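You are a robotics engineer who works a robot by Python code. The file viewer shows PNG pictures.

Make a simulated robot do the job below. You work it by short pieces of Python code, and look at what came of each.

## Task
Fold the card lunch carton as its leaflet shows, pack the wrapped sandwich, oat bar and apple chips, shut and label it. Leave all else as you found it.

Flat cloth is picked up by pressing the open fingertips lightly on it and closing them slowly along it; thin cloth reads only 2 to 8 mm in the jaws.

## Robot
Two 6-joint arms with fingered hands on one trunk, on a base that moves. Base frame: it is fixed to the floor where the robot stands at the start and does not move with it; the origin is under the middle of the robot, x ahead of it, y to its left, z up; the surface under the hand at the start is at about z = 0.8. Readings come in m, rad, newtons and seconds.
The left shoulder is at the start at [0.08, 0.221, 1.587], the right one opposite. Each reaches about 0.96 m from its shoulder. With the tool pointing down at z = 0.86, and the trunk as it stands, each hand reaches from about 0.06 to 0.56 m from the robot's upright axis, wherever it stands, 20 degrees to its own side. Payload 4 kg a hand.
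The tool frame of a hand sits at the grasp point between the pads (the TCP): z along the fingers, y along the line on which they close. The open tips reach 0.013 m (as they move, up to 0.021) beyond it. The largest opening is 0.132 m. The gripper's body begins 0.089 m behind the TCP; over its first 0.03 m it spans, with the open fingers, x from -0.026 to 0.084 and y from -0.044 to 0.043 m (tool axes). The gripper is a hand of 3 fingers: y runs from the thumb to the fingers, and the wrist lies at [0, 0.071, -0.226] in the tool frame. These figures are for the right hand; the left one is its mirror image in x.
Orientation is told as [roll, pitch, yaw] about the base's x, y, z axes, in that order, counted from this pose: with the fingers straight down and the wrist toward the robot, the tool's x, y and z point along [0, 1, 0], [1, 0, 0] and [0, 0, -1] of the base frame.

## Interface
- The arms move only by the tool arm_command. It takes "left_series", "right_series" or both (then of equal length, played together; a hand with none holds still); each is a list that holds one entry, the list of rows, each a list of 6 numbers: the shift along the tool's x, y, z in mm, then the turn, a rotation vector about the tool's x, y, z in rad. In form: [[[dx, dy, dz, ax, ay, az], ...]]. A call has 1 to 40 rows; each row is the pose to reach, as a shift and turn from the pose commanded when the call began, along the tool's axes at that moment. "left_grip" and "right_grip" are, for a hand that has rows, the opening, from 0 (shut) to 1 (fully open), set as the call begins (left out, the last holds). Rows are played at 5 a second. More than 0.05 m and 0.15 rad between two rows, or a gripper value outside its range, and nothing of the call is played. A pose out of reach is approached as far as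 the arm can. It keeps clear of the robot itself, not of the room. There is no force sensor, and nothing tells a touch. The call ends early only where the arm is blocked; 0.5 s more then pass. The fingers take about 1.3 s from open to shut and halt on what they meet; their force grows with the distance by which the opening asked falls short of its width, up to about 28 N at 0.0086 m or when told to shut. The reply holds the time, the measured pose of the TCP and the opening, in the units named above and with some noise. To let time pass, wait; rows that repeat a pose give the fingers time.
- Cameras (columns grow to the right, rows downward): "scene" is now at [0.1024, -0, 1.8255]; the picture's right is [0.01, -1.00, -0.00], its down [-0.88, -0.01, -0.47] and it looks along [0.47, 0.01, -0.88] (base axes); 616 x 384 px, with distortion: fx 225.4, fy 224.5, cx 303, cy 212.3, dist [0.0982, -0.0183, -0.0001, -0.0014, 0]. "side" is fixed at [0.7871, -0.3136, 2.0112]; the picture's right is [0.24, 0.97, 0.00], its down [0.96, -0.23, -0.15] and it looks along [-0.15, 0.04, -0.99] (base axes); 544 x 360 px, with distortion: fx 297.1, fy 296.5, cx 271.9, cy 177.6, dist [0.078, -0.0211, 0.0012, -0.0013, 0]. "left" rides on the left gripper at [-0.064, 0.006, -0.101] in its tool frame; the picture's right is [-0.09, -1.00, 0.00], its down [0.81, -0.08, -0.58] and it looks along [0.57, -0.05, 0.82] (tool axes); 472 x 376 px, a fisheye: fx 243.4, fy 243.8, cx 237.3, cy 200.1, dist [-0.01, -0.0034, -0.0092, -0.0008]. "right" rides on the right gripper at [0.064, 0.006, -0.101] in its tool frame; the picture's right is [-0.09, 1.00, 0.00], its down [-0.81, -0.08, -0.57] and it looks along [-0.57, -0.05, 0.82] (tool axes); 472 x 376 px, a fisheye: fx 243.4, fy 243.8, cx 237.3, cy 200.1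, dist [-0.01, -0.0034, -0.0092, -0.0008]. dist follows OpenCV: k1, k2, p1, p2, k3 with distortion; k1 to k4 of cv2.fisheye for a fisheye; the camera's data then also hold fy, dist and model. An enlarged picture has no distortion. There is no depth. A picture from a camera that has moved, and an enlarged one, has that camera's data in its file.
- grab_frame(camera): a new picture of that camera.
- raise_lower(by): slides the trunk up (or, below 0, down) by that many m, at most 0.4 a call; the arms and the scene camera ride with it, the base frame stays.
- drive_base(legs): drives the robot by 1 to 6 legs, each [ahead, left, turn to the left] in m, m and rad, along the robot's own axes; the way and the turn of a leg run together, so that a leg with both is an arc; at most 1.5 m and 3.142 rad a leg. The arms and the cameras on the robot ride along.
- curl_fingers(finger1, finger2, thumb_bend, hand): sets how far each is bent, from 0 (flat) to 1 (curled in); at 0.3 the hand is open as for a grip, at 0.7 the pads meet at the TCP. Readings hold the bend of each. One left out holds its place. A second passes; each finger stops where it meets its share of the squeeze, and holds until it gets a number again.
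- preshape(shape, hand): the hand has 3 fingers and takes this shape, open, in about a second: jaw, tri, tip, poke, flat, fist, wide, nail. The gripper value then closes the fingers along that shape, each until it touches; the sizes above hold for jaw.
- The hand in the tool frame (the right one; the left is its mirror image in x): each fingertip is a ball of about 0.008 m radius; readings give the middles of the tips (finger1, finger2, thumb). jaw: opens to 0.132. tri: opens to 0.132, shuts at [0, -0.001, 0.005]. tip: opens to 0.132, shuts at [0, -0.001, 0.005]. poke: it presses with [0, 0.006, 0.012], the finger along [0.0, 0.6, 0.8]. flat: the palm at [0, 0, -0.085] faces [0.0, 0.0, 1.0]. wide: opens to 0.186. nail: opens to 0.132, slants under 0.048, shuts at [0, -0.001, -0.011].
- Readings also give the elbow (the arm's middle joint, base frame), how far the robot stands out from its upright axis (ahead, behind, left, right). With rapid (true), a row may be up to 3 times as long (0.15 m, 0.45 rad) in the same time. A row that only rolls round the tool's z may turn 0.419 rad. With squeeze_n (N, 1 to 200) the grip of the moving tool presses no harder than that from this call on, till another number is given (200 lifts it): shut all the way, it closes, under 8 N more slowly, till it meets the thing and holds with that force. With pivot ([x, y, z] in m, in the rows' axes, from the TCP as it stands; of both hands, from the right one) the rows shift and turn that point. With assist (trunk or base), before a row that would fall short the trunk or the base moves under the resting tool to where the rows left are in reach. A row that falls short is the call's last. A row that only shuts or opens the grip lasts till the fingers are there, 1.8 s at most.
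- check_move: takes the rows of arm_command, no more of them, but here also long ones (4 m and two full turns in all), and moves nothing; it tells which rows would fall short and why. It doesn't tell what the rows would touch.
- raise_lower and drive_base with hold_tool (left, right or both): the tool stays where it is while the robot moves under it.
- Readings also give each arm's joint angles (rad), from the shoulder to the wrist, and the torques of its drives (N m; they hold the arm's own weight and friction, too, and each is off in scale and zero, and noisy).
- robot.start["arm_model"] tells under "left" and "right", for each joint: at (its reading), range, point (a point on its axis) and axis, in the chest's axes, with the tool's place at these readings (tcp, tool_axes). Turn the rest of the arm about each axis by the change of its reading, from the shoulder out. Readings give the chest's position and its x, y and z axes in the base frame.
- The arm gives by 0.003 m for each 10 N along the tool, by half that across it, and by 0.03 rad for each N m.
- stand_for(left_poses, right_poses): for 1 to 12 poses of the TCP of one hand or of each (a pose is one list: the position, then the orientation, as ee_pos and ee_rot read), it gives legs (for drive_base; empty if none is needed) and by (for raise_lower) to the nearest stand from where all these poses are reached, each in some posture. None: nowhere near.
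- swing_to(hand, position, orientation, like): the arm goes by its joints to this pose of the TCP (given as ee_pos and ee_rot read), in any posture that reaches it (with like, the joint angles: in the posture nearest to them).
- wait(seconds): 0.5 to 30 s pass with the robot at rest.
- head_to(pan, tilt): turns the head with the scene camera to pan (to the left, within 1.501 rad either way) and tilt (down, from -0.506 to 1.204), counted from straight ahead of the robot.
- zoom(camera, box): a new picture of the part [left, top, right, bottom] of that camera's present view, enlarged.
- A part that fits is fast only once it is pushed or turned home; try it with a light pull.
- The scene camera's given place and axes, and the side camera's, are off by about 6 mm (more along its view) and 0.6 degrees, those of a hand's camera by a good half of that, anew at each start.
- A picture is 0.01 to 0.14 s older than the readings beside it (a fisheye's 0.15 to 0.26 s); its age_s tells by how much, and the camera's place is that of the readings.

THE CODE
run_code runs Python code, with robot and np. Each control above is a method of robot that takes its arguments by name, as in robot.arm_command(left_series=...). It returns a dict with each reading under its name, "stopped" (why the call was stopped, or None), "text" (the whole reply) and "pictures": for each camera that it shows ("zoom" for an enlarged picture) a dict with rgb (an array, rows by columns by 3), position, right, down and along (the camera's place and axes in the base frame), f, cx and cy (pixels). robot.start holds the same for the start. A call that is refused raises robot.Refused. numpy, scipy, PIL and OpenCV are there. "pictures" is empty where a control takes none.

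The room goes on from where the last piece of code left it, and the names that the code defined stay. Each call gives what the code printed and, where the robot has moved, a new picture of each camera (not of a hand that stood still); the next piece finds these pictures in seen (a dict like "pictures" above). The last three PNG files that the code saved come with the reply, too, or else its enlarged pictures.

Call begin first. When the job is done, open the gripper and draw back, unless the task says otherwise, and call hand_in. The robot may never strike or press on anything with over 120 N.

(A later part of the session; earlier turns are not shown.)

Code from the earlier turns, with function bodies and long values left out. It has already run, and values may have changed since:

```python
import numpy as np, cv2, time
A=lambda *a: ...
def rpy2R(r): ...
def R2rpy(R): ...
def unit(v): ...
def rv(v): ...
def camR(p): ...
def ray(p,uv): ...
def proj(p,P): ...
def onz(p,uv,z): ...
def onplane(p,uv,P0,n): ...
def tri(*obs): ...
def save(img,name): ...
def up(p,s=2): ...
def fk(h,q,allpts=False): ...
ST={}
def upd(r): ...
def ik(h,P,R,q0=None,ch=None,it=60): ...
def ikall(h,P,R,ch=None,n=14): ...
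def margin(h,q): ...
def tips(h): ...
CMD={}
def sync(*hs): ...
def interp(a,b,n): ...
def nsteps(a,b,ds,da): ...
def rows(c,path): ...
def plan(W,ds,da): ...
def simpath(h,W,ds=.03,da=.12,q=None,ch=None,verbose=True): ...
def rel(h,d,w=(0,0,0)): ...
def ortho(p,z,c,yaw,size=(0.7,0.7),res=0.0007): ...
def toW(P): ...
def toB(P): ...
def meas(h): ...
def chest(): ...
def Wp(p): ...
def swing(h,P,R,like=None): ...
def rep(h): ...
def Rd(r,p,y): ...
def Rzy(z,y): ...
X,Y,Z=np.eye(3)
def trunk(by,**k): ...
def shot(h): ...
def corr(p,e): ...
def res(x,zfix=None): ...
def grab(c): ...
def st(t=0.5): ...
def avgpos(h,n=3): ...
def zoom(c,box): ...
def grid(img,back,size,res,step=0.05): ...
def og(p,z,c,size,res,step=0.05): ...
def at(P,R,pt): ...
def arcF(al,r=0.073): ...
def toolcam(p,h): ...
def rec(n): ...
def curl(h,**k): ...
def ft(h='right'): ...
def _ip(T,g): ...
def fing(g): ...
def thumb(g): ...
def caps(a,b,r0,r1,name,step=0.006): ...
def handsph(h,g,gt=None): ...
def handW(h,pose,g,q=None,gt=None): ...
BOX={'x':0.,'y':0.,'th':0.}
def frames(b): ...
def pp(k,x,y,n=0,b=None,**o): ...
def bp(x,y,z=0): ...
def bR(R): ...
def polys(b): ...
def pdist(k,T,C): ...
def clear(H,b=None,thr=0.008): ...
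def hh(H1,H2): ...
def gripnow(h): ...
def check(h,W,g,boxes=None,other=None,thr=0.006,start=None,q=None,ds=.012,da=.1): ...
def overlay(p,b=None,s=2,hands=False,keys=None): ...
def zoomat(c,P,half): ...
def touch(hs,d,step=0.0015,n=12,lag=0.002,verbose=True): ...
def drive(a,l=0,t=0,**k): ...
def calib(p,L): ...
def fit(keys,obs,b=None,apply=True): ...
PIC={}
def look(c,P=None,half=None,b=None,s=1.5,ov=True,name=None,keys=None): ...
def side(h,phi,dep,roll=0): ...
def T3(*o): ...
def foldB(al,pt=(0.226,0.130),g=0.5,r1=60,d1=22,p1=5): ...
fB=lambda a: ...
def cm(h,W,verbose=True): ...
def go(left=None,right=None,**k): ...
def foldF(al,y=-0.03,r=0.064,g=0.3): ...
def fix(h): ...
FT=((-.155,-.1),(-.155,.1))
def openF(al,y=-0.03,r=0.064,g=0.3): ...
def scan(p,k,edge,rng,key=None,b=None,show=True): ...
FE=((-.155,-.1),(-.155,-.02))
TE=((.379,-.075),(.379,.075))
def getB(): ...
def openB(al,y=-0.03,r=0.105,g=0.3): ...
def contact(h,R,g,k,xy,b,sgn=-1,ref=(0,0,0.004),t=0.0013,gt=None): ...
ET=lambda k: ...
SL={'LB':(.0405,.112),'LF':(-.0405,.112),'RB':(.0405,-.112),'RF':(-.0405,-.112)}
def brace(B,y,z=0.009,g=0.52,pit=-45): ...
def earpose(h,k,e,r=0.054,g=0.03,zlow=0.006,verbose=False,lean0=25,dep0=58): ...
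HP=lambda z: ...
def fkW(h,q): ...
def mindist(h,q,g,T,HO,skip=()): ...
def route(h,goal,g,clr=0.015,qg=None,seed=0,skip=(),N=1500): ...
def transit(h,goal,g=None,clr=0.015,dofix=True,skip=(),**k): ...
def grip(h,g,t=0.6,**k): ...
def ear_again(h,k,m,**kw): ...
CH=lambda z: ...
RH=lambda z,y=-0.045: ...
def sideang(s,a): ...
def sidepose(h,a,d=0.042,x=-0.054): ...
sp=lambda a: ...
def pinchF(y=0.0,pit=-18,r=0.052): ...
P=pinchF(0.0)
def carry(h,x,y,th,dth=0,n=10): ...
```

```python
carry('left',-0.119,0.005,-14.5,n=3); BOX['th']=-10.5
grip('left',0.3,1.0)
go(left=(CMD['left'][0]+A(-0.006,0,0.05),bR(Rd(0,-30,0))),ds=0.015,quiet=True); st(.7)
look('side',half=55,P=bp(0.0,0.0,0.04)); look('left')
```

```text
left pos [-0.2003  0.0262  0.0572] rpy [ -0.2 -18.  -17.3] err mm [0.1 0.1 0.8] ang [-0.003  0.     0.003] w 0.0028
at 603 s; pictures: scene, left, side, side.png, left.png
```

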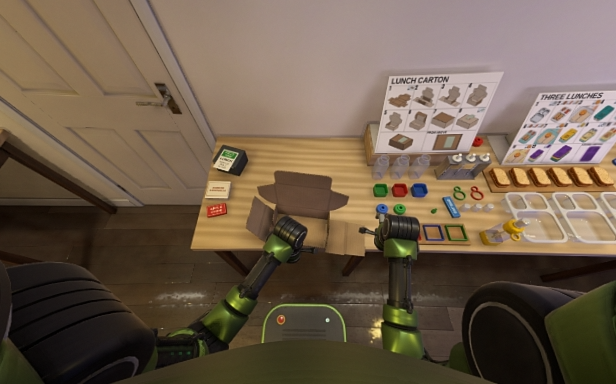

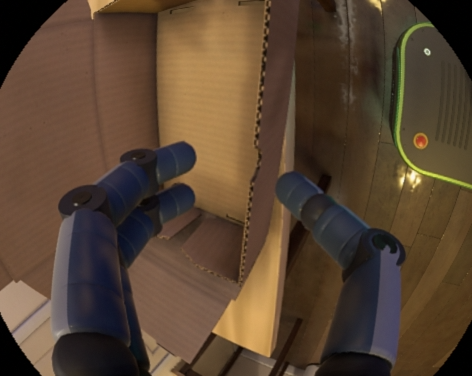

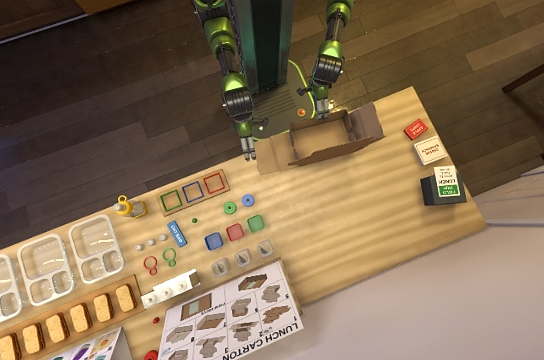

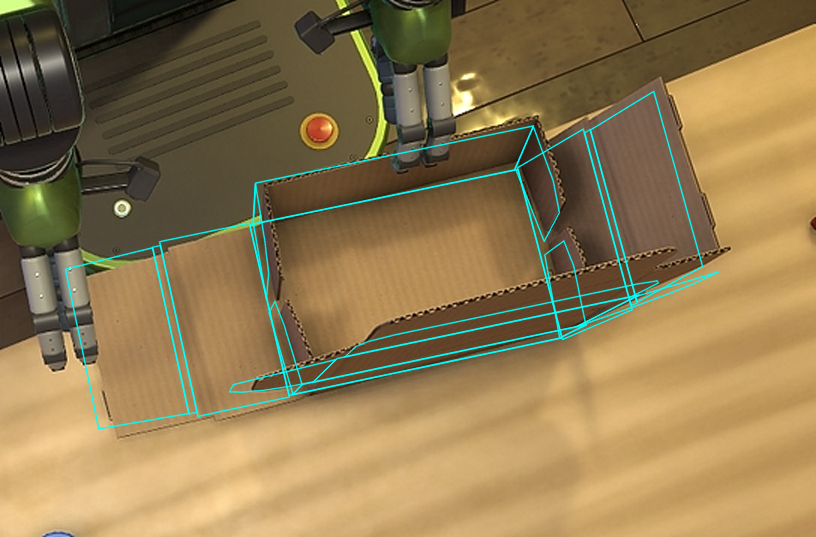

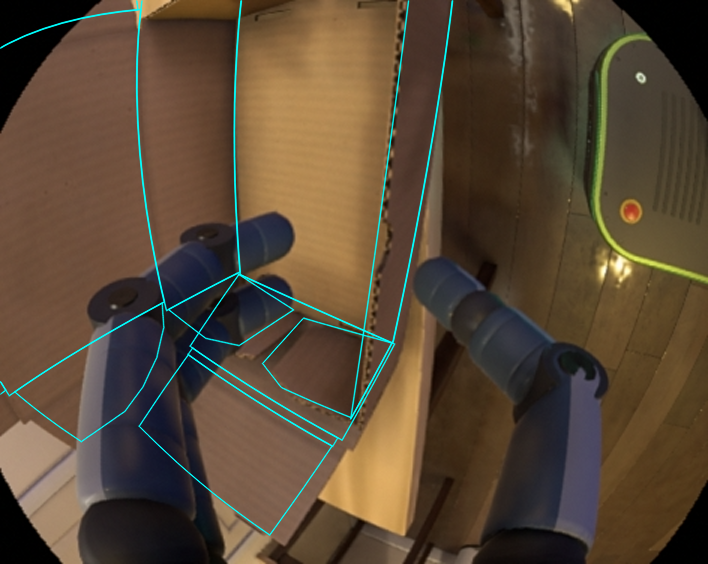

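```python
p=PIC['side']; l=PIC['left']
fit(['x','y','th','F','B','ol'],[(p,1.5,'ir',(.071,-.282),(117,437)),(p,1.5,'or',(.078,-.198),(215,421)),(p,1.5,'F',(-.155,-.116),(264,185)),(p,1.5,'F',(-.155,.116),(538,118)),(p,1.5,'il',(-.071,.282),(660,77)),(p,1.5,'T',TE,(520,290)),(l,1.5,'base',SL['RB'],(272,14)),(l,1.5,'F',FT,(391,150)),(l,1.5,'F',FT,(374,340))])
LH=lambda z,y=0.045:(bp(-0.025,y,z),bR(Rd(0,0,90)))
print(clear(handW('left',LH(0.015),.25),thr=0.012))
look('scene',half=40,P=bp(0.0,0.0,0.08)); look('right')
```

```text
{'x': -0.1186, 'y': 0.0153, 'th': -7.9934, 'F': 82.4828, 'B': 86.4319, 'ol': 59.4918} res [ 0.2 -0.4 -0.  -0.2  0.4  0.1 -0.5 -0.1  0.1 -1.5  0.8  0.7  0.2 -0.1 -0.1  0.  -0.  -0.4  0.1  0.3  1.6]
{'ftip-base': np.float64(-2.6020852139652106e-18), 'ttip-base': np.float64(0.0009999999999999983), 'ftip-table': np.float64(0.0019999999999999983), 'ttip-table': np.float64(0.002999999999999999)}
at 603 s; pictures: scene.png, right.png
```

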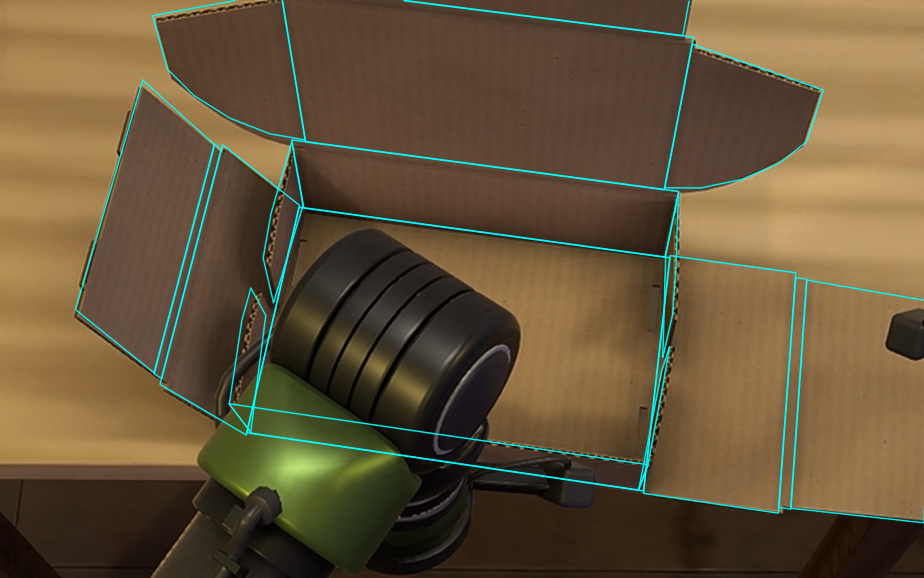

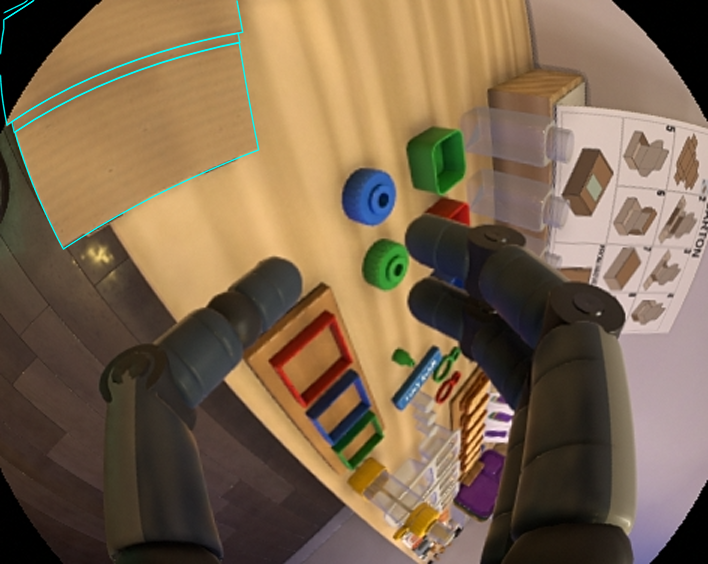

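```python
grip('left',0.25)
transit('left',LH(0.06),0.25)
go(left=LH(0.024),quiet=True); go(left=LH(0.009),ds=.006); print(tips('left')[:,2])
grip('right',0.3)
P0=sidepose('right',-4,d=0.046,x=-0.058)
pre=(P0[0]+A(-0.045,0.012,0.0),P0[1])
transit('right',pre,0.3)
curl('right',finger1=0.42,finger2=0.42)
go(right=P0,ds=0.01); print(tips('right'))
look('right')
```

```text
left pos [-0.1381  0.0622  0.0592] rpy [-0.2 -0.2 82.1] err mm [-1.  -1.1 -0.8] ang [ 0.004 -0.004  0.002] w 0.0339
  q [-0.21  0.03  0.    1.56  0.69 -1.53  1.64] 19 rows
left pos [-0.1396  0.0632  0.0149] rpy [-0.2 -0.2 82.1] err mm [-2.5 -0.2  5.9] ang [ 0.003 -0.003  0.002] w 0.0349
[0.0102 0.0096 0.0124]
right pos [-0.25   -0.2163  0.0116] rpy [ -0.2 -68.  -19.6] err mm [-0.8 -1.6  1.1] ang [-0.001  0.001  0.004] w 0.0397
  q [-0.65 -0.56  0.    1.65 -0.53 -0.88  1.28] 27 rows
{'finger1': 0.42, 'finger2': 0.42} [[0.0124, 0.0541, 0.006], [-0.0119, 0.0544, 0.0054], [-0.0002, -0.0282, 0.0042]] [0.42, 0.42, 0.58] None
right pos [-0.2036 -0.2289  0.0113] rpy [ -0.2 -67.8 -19.6] err mm [ 0.6 -2.3  0.8] ang [-0.     0.003  0.004] w 0.0683
[[-0.1749 -0.226   0.0591]
 [-0.1836 -0.2487  0.0597]
 [-0.21   -0.2268 -0.0164]]
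at 625 s; pictures: scene, right, left, side, right.png
```

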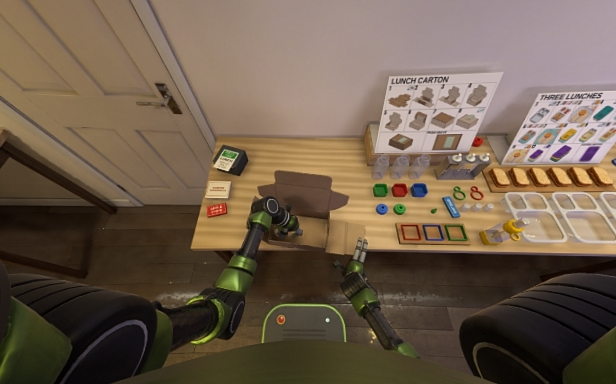

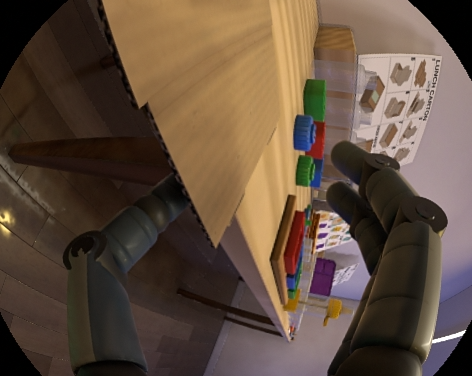

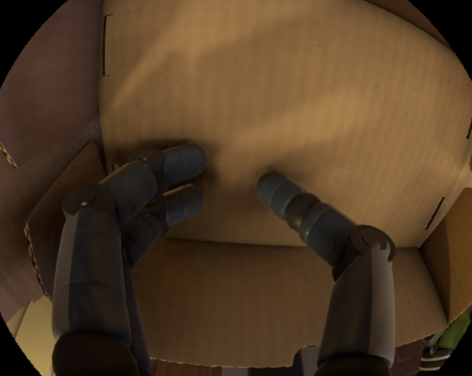

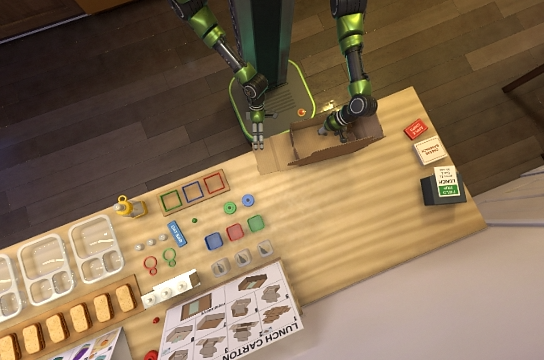

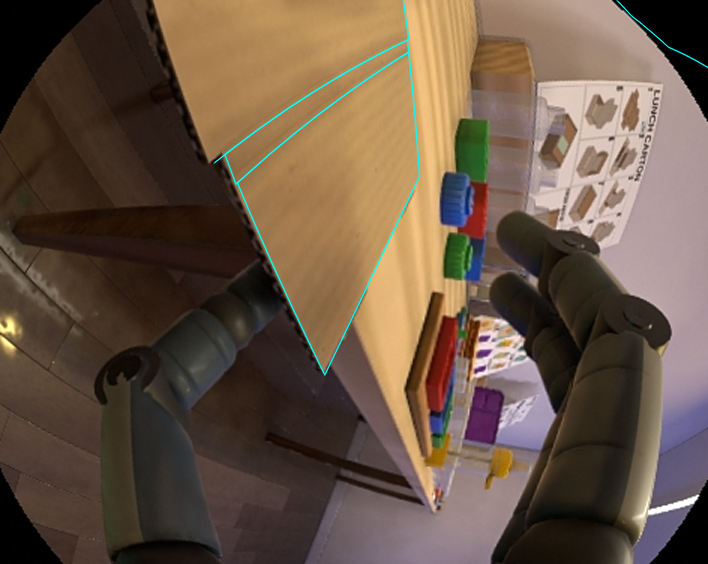

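```python
sp=lambda a: sidepose('right',a,d=0.044,x=-0.058+min(a,24)/24*0.014)
go(right=[sp(a) for a in list(range(0,113,8))+[118]],ds=0.012); st(.8)
b_={**BOX,**sideang('r',118)}
look('right',b=b_); look('side',half=36,P=bp(0.0,-0.07,0.06),b=b_)
```

```text
right pos [-0.1629 -0.0855  0.1548] rpy [  0.  -51.5  -8. ] err mm [-0.9 -1.3 -0.2] ang [-0.001 -0.004  0.001] w 0.0688
at 632 s; pictures: scene, right, side, right.png, side.png
```

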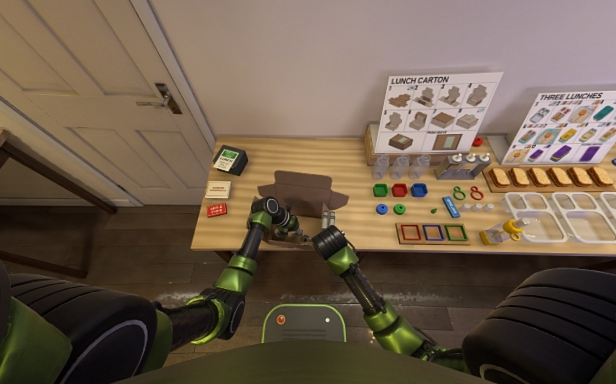

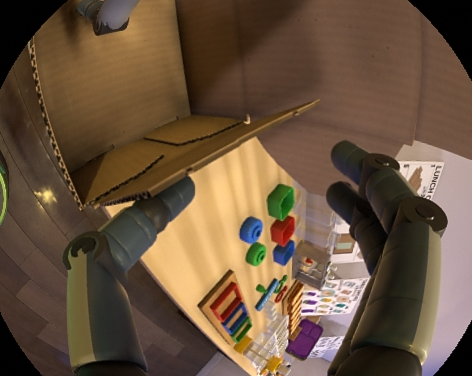

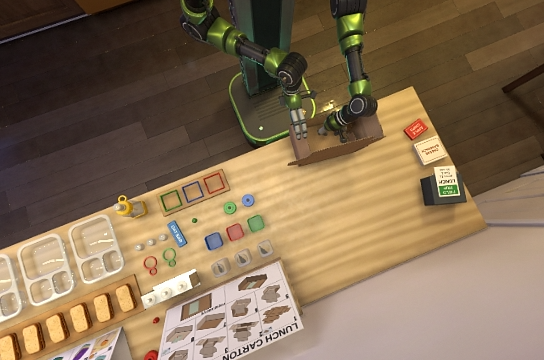

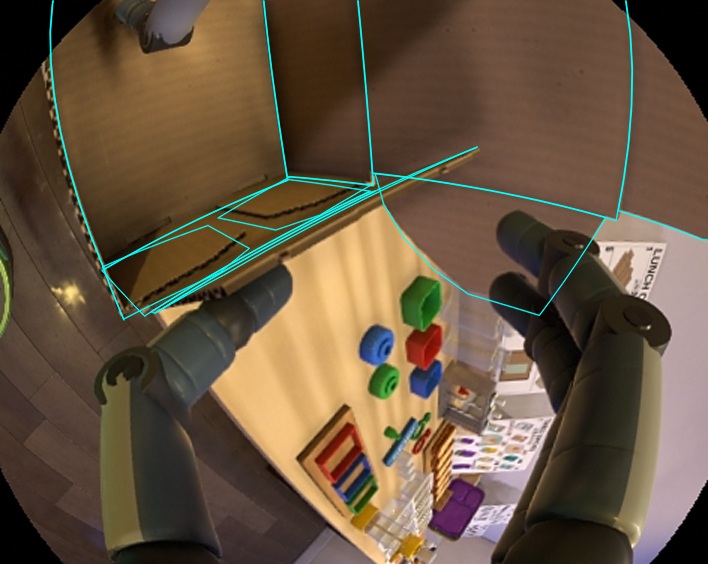

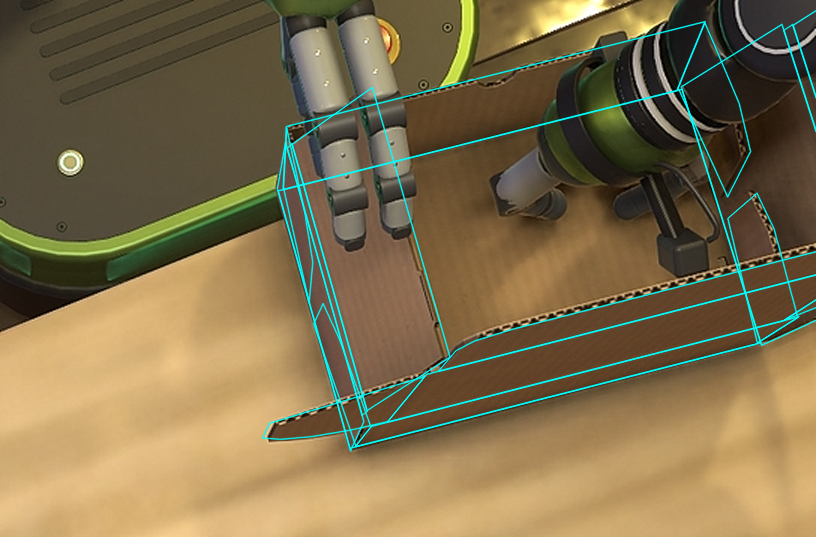

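```python
aa=list(range(124,157,8))
go(right=[sp(a) for a in aa],ds=0.008); st(.6)
look('right',b={**BOX,**sideang('r',156)},name='a')
q=A(ST['right_joint angles']); HL=handW('left',meas('left'),.25,A(ST['left_joint angles']))
for a in(170,185,200):
    P=sp(a); q,e=ik('right',*P,q); H=handW('right',P,.7,q,gt=.3); print(a,{k:round(v*1000) for k,v in clear(H,{**BOX,**sideang('r',a)}).items()},hh(H,HL))
go(right=[sp(a) for a in(164,172,180,186)],ds=0.008); st(.6)
b_={**BOX,**sideang('r',186)}
look('right',b=b_); look('side',half=30,P=bp(0.0,-0.07,0.06),b=b_,ov=False)
```

```text
right pos [-0.1569 -0.0573  0.1355] rpy [ -0.3 -46.5  -7.5] err mm [-0.8 -0.   1.1] ang [-0.004 -0.002  0.005] w 0.0673
170 {'ttip-ir': 0} (np.float64(0.04500979971260816), 'cam/neck')
185 {'ttip-ir': 0} (np.float64(0.03524605348946566), 'cam/box')
200 {'tmid-F': 3, 'ttip-F': 7, 'ttip-ir': 0} (np.float64(0.027148556455543708), 'cam/box')
right pos [-0.1526 -0.0472  0.1109] rpy [  0.3 -43.4  -8. ] err mm [1.  0.6 2.2] ang [ 0.004 -0.001  0.004] w 0.0657
at 636 s; pictures: scene, right, side, a.png, right.png, side.png
```

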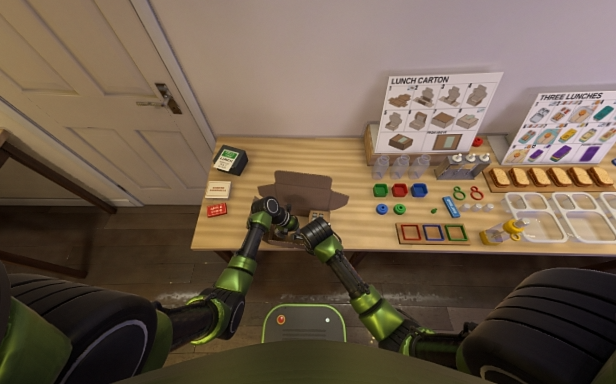

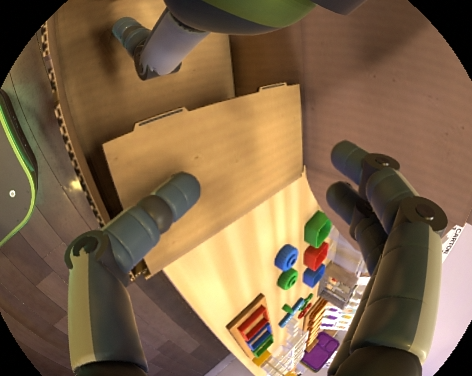

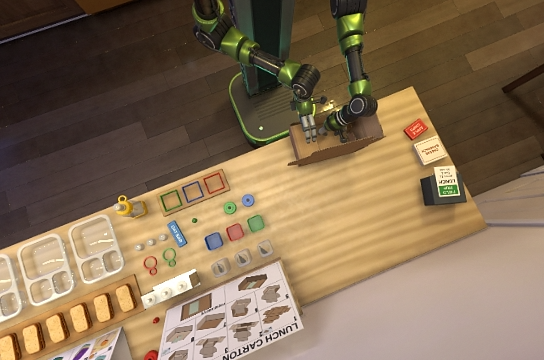

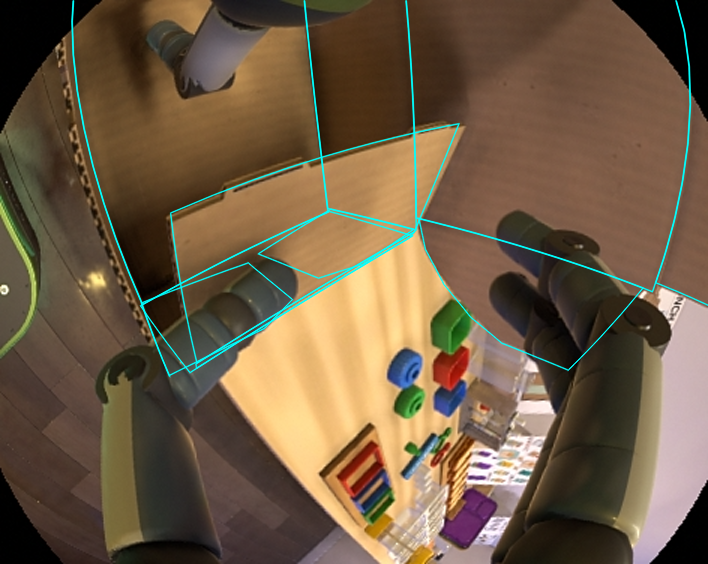

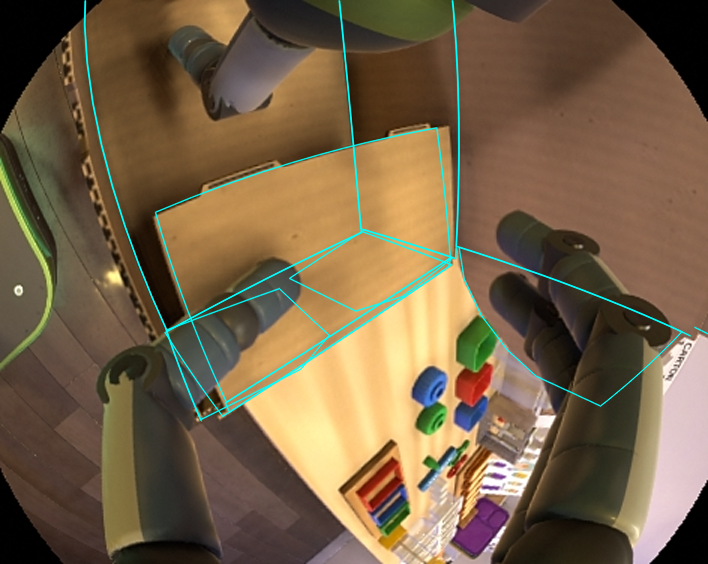

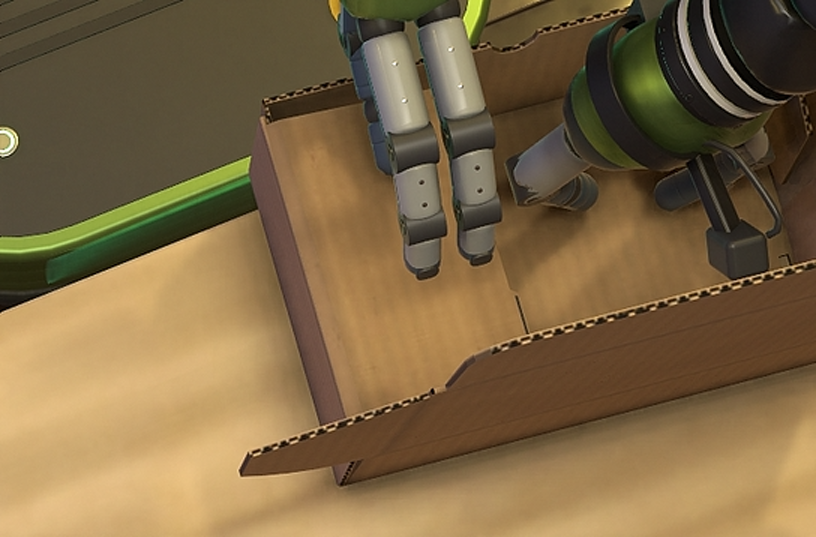

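```python
sp2=lambda a: sidepose('right',a,d=0.044,x=-0.044+(a-186)/20*0.008)
go(right=[sp2(a) for a in(193,200,206)],ds=0.008); st(1)
look('right',b={**BOX,**sideang('r',206)},name='a')
go(right=[sp2(196),sp(186)]+[sp(a) for a in range(175,100,-10)]+[sp(95),sp(85),sp(75)],ds=0.015); st(1)
BOX.update({'or':60,'sr':50,'ir':3})
look('right')
def rollang(s,a,B0=50): 
    st_=np.interp(a,[143,190,230,270],[B0,80,88,90]); return {'o'+s:90,'s'+s:st_,'i'+s:a-90-st_}
def rollpose(h,a,d=0.043,zt=0.045,pre=0.0005):
    m=1 if h=='left' else -1; s=h[0]; an=rollang(s,a)
    t=pp('o'+s,0,m*(0.119+zt),-0.0095+pre,**an); f=pp('i'+s,0,m*(0.205+d),-0.0095,**an)
    y=unit(f-t); g=(np.linalg.norm(f-t)-0.017)/0.132; x=bR(np.eye(3))@X*(1 if h=='left' else -1); R=np.array([x,y,np.cross(x,y)]).T
    return ((f+t)/2-R@A(0,-0.0005,0.0045),R),g
q=None
for a in(143,160,180,200,220,240,255,270):
    P,g=rollpose('right',a)
    if q is None: q=min(ikall('right',*P,n=6),key=lambda q:q[5])
    q,e=ik('right',*P,q); H=handW('right',P,max(g,0),q); print(a,'g %.2f'%g,'dep %.0f'%np.degrees(np.arctan2(-P[1][2,2],P[1][1,2])),round(e,4),q.round(2),{k:round(v*1000) for k,v in clear(H,{**BOX,**rollang('r',a)},0.004).items()},hh(H,HL))
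```

```text
right pos [-0.1463 -0.0501  0.0941] rpy [  0.2 -42.2  -7.8] err mm [-1.1 -0.1  1.7] ang [ 0.002 -0.004  0.005] w 0.0667
right pos [-0.1761 -0.1625  0.1443] rpy [  0.5 -57.6 -11.2] err mm [-0.4 -1.6  1.9] ang [0.005 0.002 0.003] w 0.0682
143 g 0.51 dep 31 0.0 [ 0.06 -0.03  0.    1.55  0.33 -1.5  -1.52] {'ttip-eFr': 3, 'ttip-eBr': 1, 'ttip-or': 0, 'ftip-ir': 0} (np.float64(0.07352737129713353), 'ftip/tprox')
160 g 0.48 dep 41 0.0 [-0.04 -0.02  0.    1.6   0.16 -1.55 -1.41] {'ttip-eFr': 3, 'ttip-eBr': 1, 'ttip-or': 0, 'ftip-ir': 0} (np.float64(0.06130561905021678), 'ftip/tprox')
180 g 0.43 dep 53 0.0 [-0.16  0.    0.    1.61 -0.04 -1.63 -1.28] {'ttip-eFr': 3, 'ttip-eBr': 1, 'ttip-or': 0, 'ftip-ir': 0} (np.float64(0.0502309562513155), 'ftip/tprox')
200 g 0.37 dep 64 0.0 [-0.27  0.04  0.    1.58 -0.22 -1.72 -1.19] {'ttip-eFr': 3, 'ttip-eBr': 1, 'ttip-or': 0, 'ftip-ir': 0} (np.float64(0.04497211966865132), 'ftip/tprox')
220 g 0.30 dep 76 0.0 [-0.38  0.1   0.    1.5  -0.4  -1.81 -1.12] {'ttip-eFr': 3, 'ttip-eBr': 1, 'ttip-or': 0, 'ftip-ir': 0} (np.float64(0.04383424706269433), 'fmid/tprox')
240 g 0.22 dep 88 0.0 [-0.47  0.17  0.    1.36 -0.56 -1.9  -1.06] {'ttip-eFr': 3, 'ttip-eBr': 1, 'ttip-or': 0, 'ftip-ir': 0} (np.float64(0.04229427020490724), 'fmid/tprox')
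255 g 0.15 dep 98 0.0 [-0.53  0.24  0.    1.22 -0.68 -1.96 -1.01] {'ttip-eFr': 3, 'ttip-eBr': 1, 'ttip-or': 0, 'ftip-ir': 0} (np.float64(0.012168742672445547), 'wrist/wrist')
270 g 0.08 dep 109 0.0043 [-0.59  0.35  0.    0.99 -0.8  -2.01 -0.95] {'ttip-eFr': 3, 'ttip-eBr': 1, 'ttip-or': 0, 'ftip-ir': 0} (np.float64(-0.02501643438438801), 'wrist/wrist')
at 643 s; pictures: scene, right, side, a.png, right.png
```

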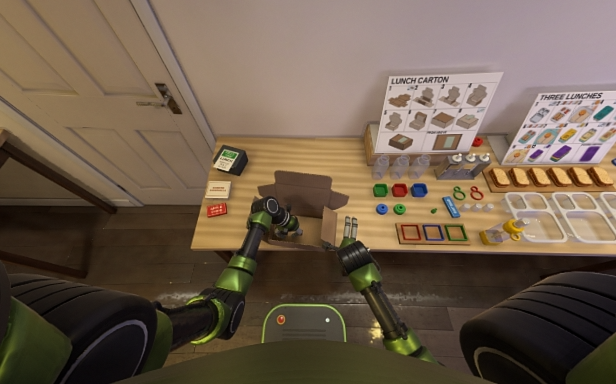

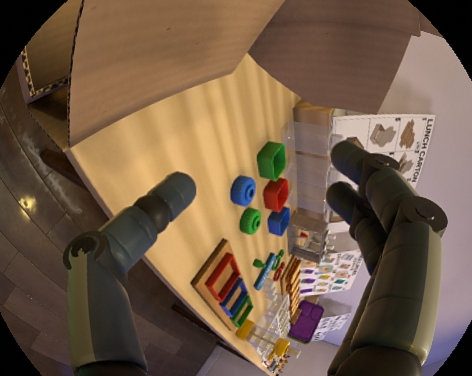

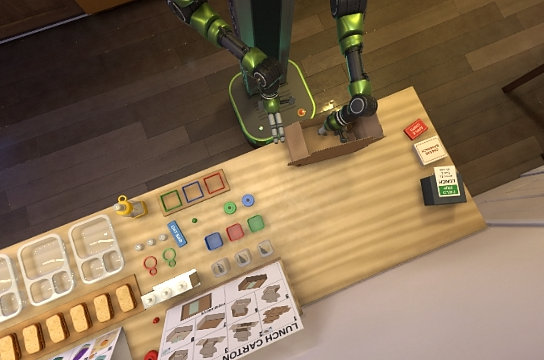

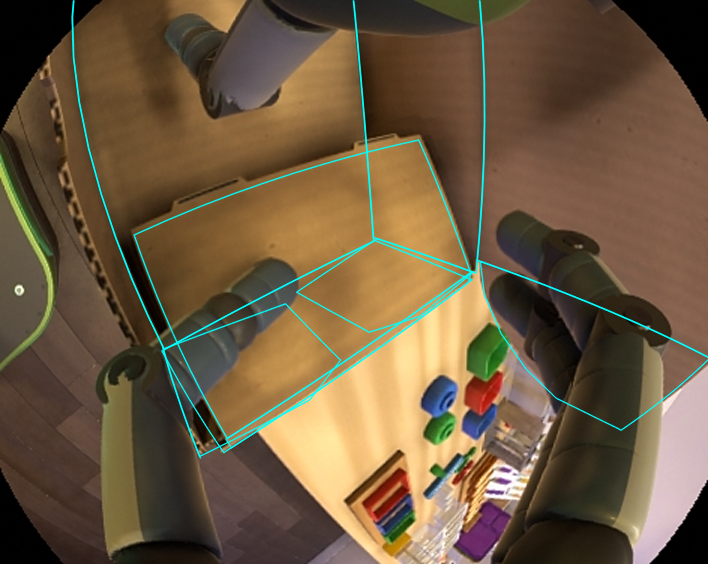

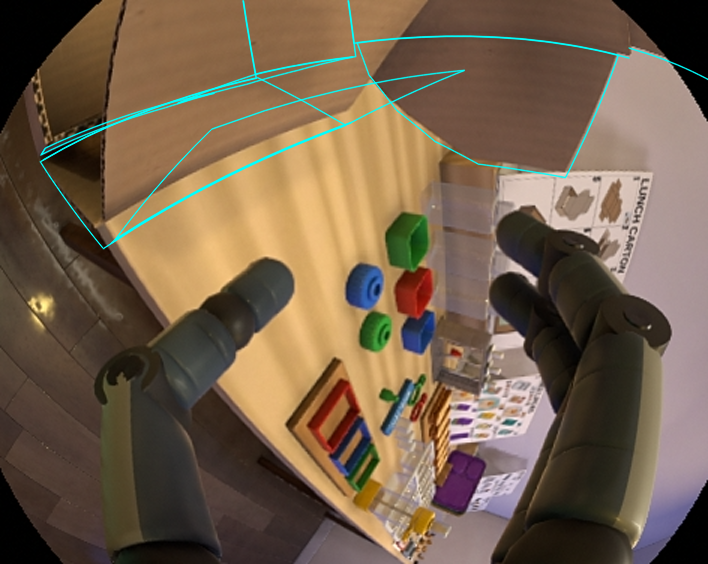

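```python
BOX.update({'or':64,'sr':60,'ir':25})
look('scene',half=28,P=bp(0.0,-0.1,0.06)); look('side',half=30,P=bp(0.0,-0.07,0.06))
```

```text
at 643 s; pictures: scene.png, side.png
```

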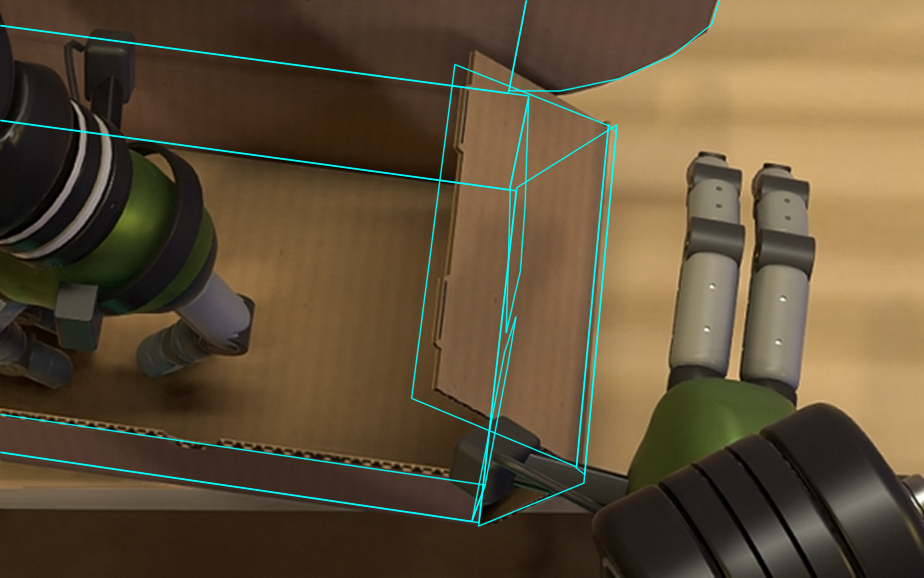

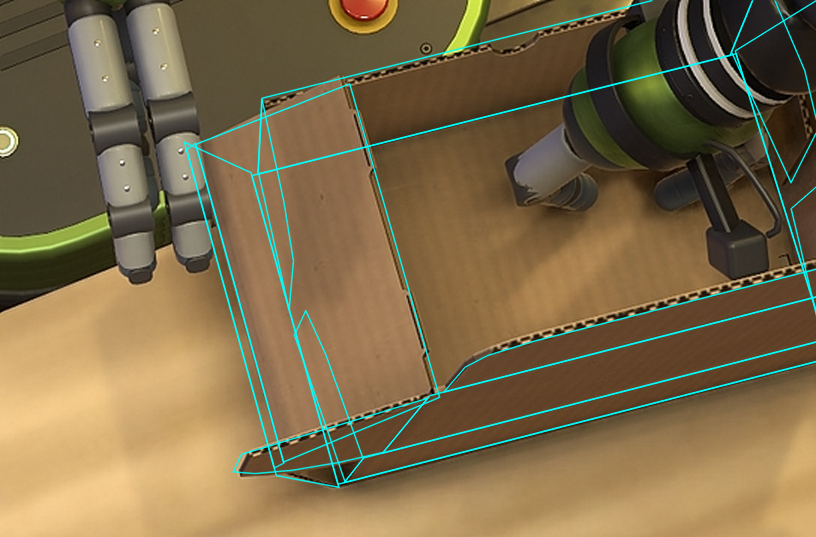

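```python
BOX.update({'or':64.5,'sr':55,'ir':21})
def thumbpose(h,A_,g=0.72,dep=36,zt=0.045,pre=0.0005):
    m=1 if h=='left' else -1; s=h[0]
    return at(pp('o'+s,0,m*(0.119+zt),-0.0095+pre,**{'o'+s:A_}),bR(side(h,0,dep)),thumb(g))
P0=thumbpose('right',58); P0=(P0[0]+A(0,-0.015,0.004),P0[1])
go(right=rel('right',(0,-0.03,0)),quiet=True); grip('right',0.72)
transit('right',P0,0.72)
As=[62,68,74,80,85,90]
check('right',[thumbpose('right',a) for a in As],.72,boxes=[{'or':max(a,64.5)} for a in As],ds=1,da=1)
go(right=[thumbpose('right',a) for a in As],ds=0.006); st(.5)
BOX['or']=90
look('right'); look('side',half=30,P=bp(0.0,-0.07,0.06))
```

```text
Traceback (most recent call last):
  File "code101", line 7, in <module>
    transit('right',P0,0.72)
    ~~~~~~~^^^^^^^^^^^^^^^^^
RuntimeError: goal collides -0.0030
at 645 s; pictures: scene, right, side
```

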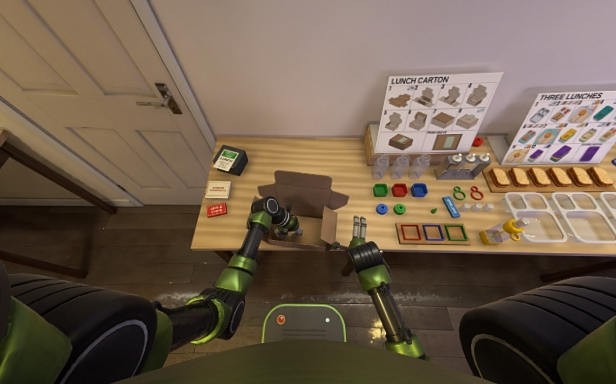

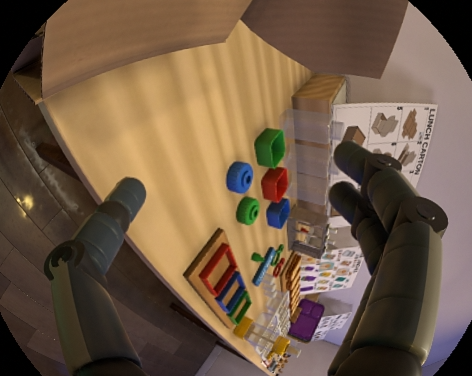

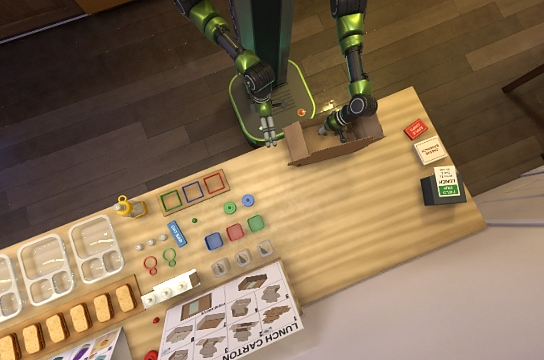

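```python
for g,dep in((.72,36),(.9,36),(1.0,40)):
    P0=thumbpose('right',58,g,dep); P0=(P0[0]+A(0,-0.012,0.004),P0[1])
    print(g,dep,{k:round(v*1000) for k,v in clear(handW('right',P0,g),thr=0.015).items()},{k:round(v*1000) for k,v in clear(handW('right',thumbpose('right',90,g,dep),g),{**BOX,'or':90},thr=0.015).items()},hh(handW('right',thumbpose('right',90,g,dep),g),HL))
```

```text
0.72 36 {'ttip-or': 14, 'ftip-ir': -5} {'ttip-eFr': 3, 'ttip-eBr': 1, 'ttip-or': 0} (np.float64(0.052041336570976926), 'ftip/palm')
0.9 36 {'ttip-or': 14, 'ftip-ir': 13} {'ttip-eFr': 3, 'ttip-eBr': 1, 'ttip-or': 0} (np.float64(0.041903676355761116), 'ftip/palm')
1.0 40 {'ttip-or': 14} {'ttip-eFr': 3, 'tmid-eBr': 15, 'ttip-eBr': 1, 'tmid-or': 15, 'ttip-or': 0} (np.float64(0.028911547165056693), 'ftip/palm')
at 645 s; pictures: none, as the robot has not moved
```

```python
G=0.92
P0=thumbpose('right',58,G,36); P0=(P0[0]+A(0,-0.012,0.004),P0[1])
grip('right',G); transit('right',P0,G)
As=[62,68,74,80,85,90]
go(right=[thumbpose('right',a,G,36) for a in As],ds=0.006); st(.5)
BOX['or']=90
look('right'); look('side',half=30,P=bp(0.0,-0.07,0.06))
```

```text
right pos [-0.1342 -0.1073  0.0974] rpy [  0.3 -53.9  81.7] err mm [0.1 1.  0.3] ang [-0.001  0.004 -0.   ] w 0.123
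  q [ 0.05 -0.04  0.    1.65  0.24 -1.59 -1.49] 24 rows
right pos [-0.1315 -0.0729  0.1052] rpy [  0.4 -53.8  81.8] err mm [-0.4  1.2  0.4] ang [-0.003  0.005  0.001] w 0.1211
at 656 s; pictures: scene, right, side, right.png, side.png
```

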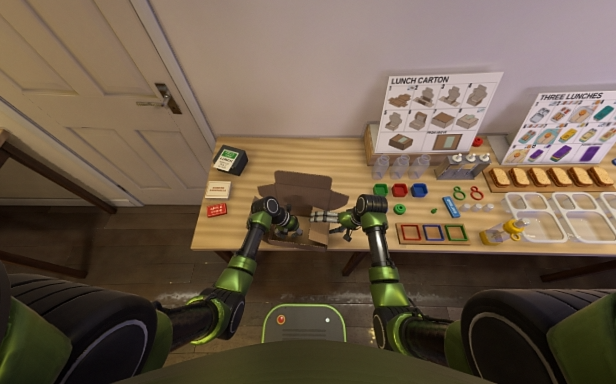

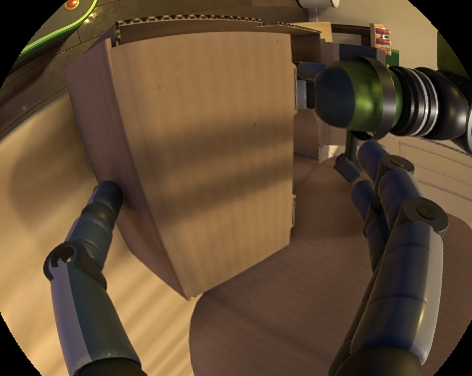

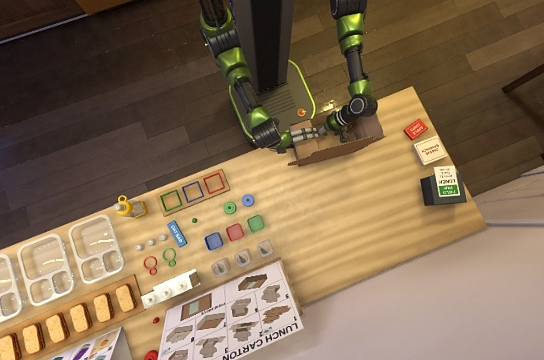

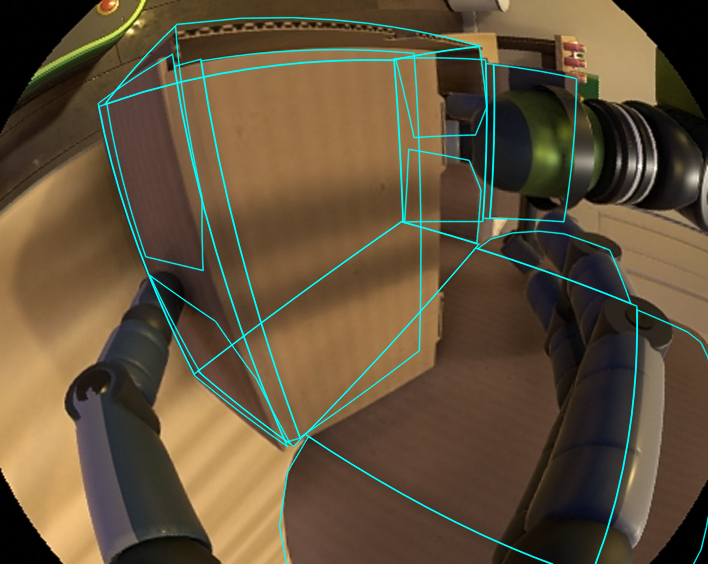

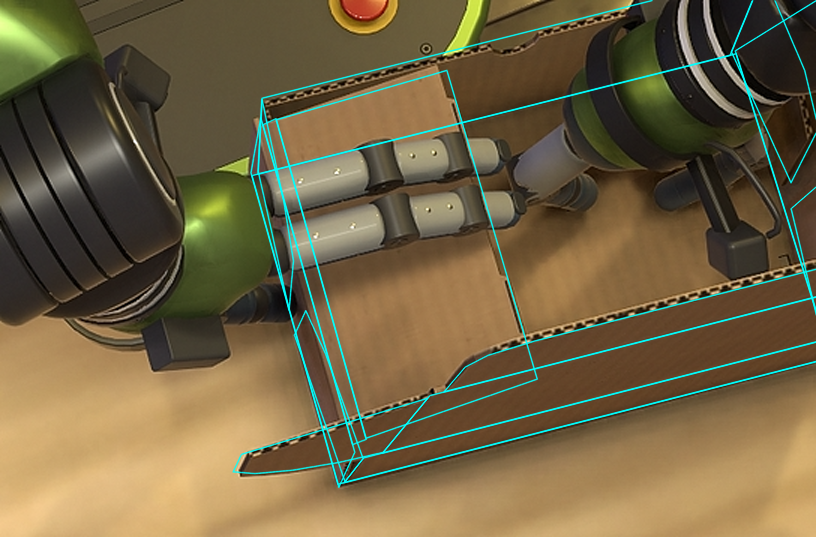

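```python
def rollang(s,a): 
    st_=np.interp(a,[143,160,200,230,270],[50,55,75,85,90]); return {'o'+s:90,'s'+s:st_,'i'+s:a-90-st_}
def rollpose(h,a,d=0.045,pre=0.0015):
    m=1 if h=='left' else -1; s=h[0]; an=rollang(s,a)
    f=pp('i'+s,0,m*(0.205+d),-0.0095,**an); zt=min(0.045,f[2]-0.004)
    t=pp('o'+s,0,m*(0.119+zt),-0.0095+pre,**an)
    y=unit(f-t); g=(np.linalg.norm(f-t)-0.017)/0.132; x=bR(np.eye(3))@X*(1 if h=='left' else -1); R=np.array([x,y,np.cross(x,y)]).T
    return ((f+t)/2-R@A(0,-0.0005,0.0045),R),g
def rollsteps(h,aa,**k):
    for a in aa:
        P,g=rollpose(h,a,**k); g=max(g,0.0)
        go(**{h:P,h[0]+'g':g},ds=0.01,da=0.1,quiet=True)
        print(a,'g %.3f'%g,'w',ST[h+'_grip_width'],'err',(1000*(meas(h)[0]-CMD[h][0])).round(1),ST[h+'_joint torques'][4:])
for g in(0.8,0.68,0.58):
    go(right=thumbpose('right',90,g,36),ds=0.008,quiet=True); grip('right',g,0.5)
rollsteps('right',[152,166,178,188,198,207,216]); st(.5)
look('right',b={**BOX,**rollang('r',216)},ov=False); look('side',half=30,P=bp(0.0,-0.07,0.06),b={**BOX,**rollang('r',216)}); look('scene',half=28,P=bp(0.0,-0.1,0.06),ov=False)
```

```text
152 g 0.504 w 0.0647 err [-0.2  1.1  2.2] [0.98, 0.1, -0.09]
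166 g 0.477 w 0.0622 err [-0.6  0.7  2.5] [0.5, -0.02, 0.02]
178 g 0.448 w 0.052 err [-0.5  1.2  1.2] [1.12, 0.02, -0.07]
188 g 0.419 w 0.0552 err [-1.   1.5  1.4] [0.23, -0.04, -0.05]
198 g 0.386 w 0.0482 err [-2.   1.6  3.3] [0.51, 0.05, -0.06]
207 g 0.354 w 0.0453 err [-1.4  0.5  0.4] [0.35, 0.0, -0.05]
216 g 0.320 w 0.0416 err [-1.   1.   0.9] [-0.01, 0.08, -0.07]
at 674 s; pictures: scene, right, side, right.png, side.png, scene.png
```

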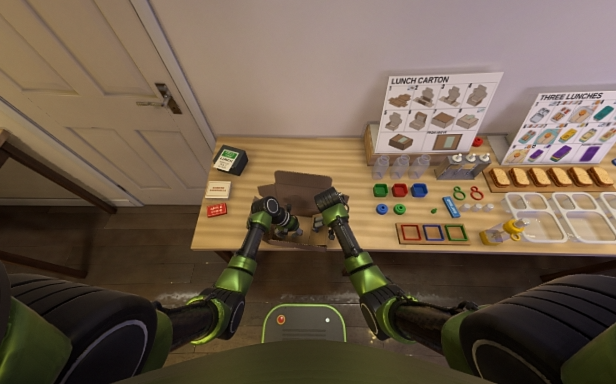

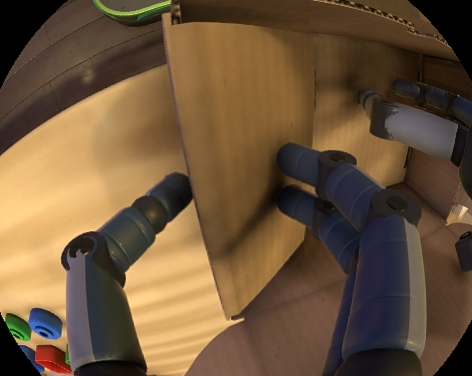

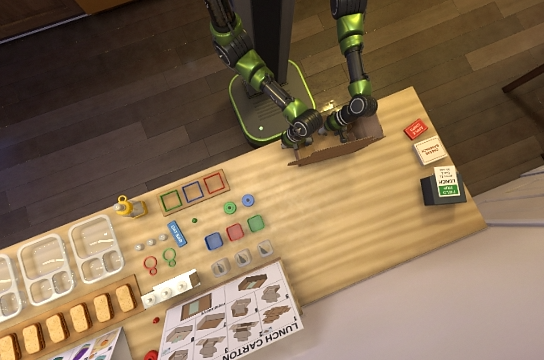

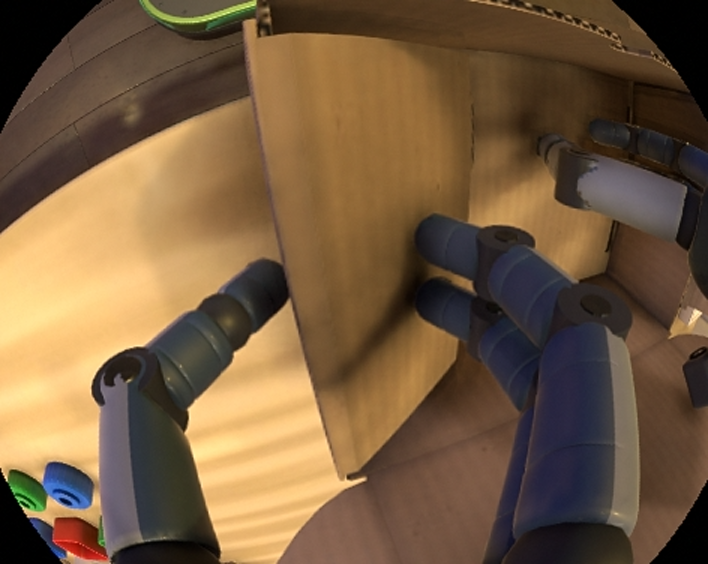

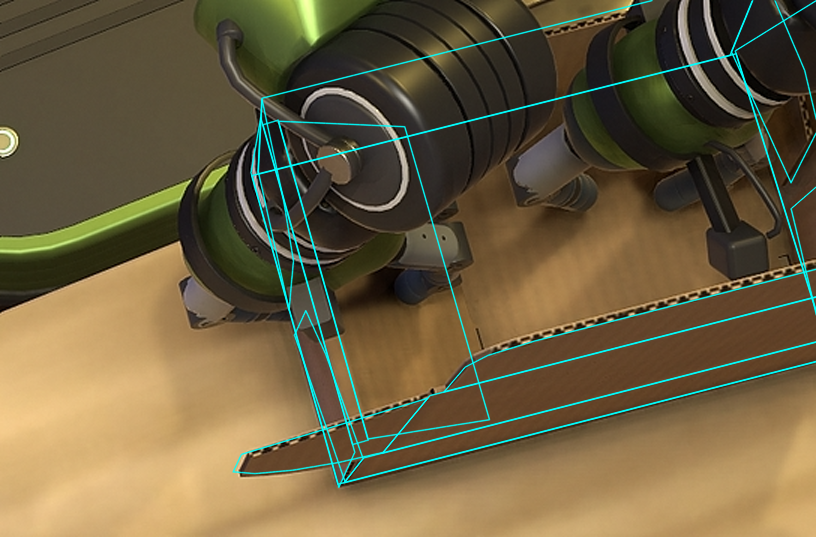

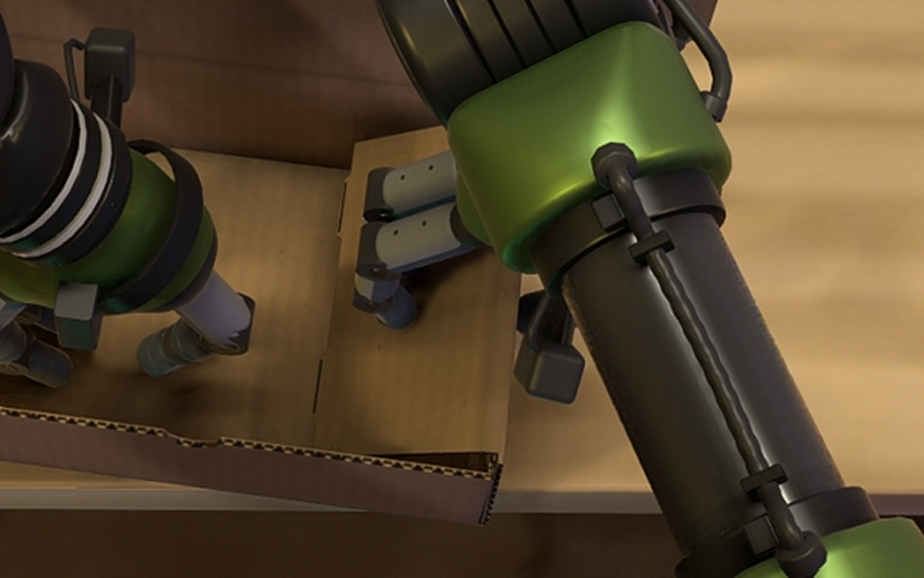

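```python
rollsteps('right',[224,232,239,246,253],d=0.048); st(.5)
look('right',ov=False); look('scene',half=28,P=bp(0.0,-0.1,0.04),ov=False)
PIC['lz']=zoomat('left',bp(0,-0.1,0.02),60); save(up(PIC['lz'],1.5),'a.png')
```

```text
224 g 0.301 w 0.0412 err [-0.6  1.7  0.6] [0.18, -0.14, -0.09]
232 g 0.266 w 0.0343 err [-1.3  1.   0.6] [0.72, -0.1, -0.28]
239 g 0.234 w 0.0299 err [-0.5 -0.2  2. ] [0.95, 0.04, -0.27]
246 g 0.199 w 0.0265 err [-1.5 -1.   2.3] [1.22, 0.45, 0.03]
253 g 0.161 w 0.0249 err [-1.5  0.9  3.3] [1.29, 0.29, -0.17]
at 679 s; pictures: scene, right, side, right.png, scene.png, a.png
```

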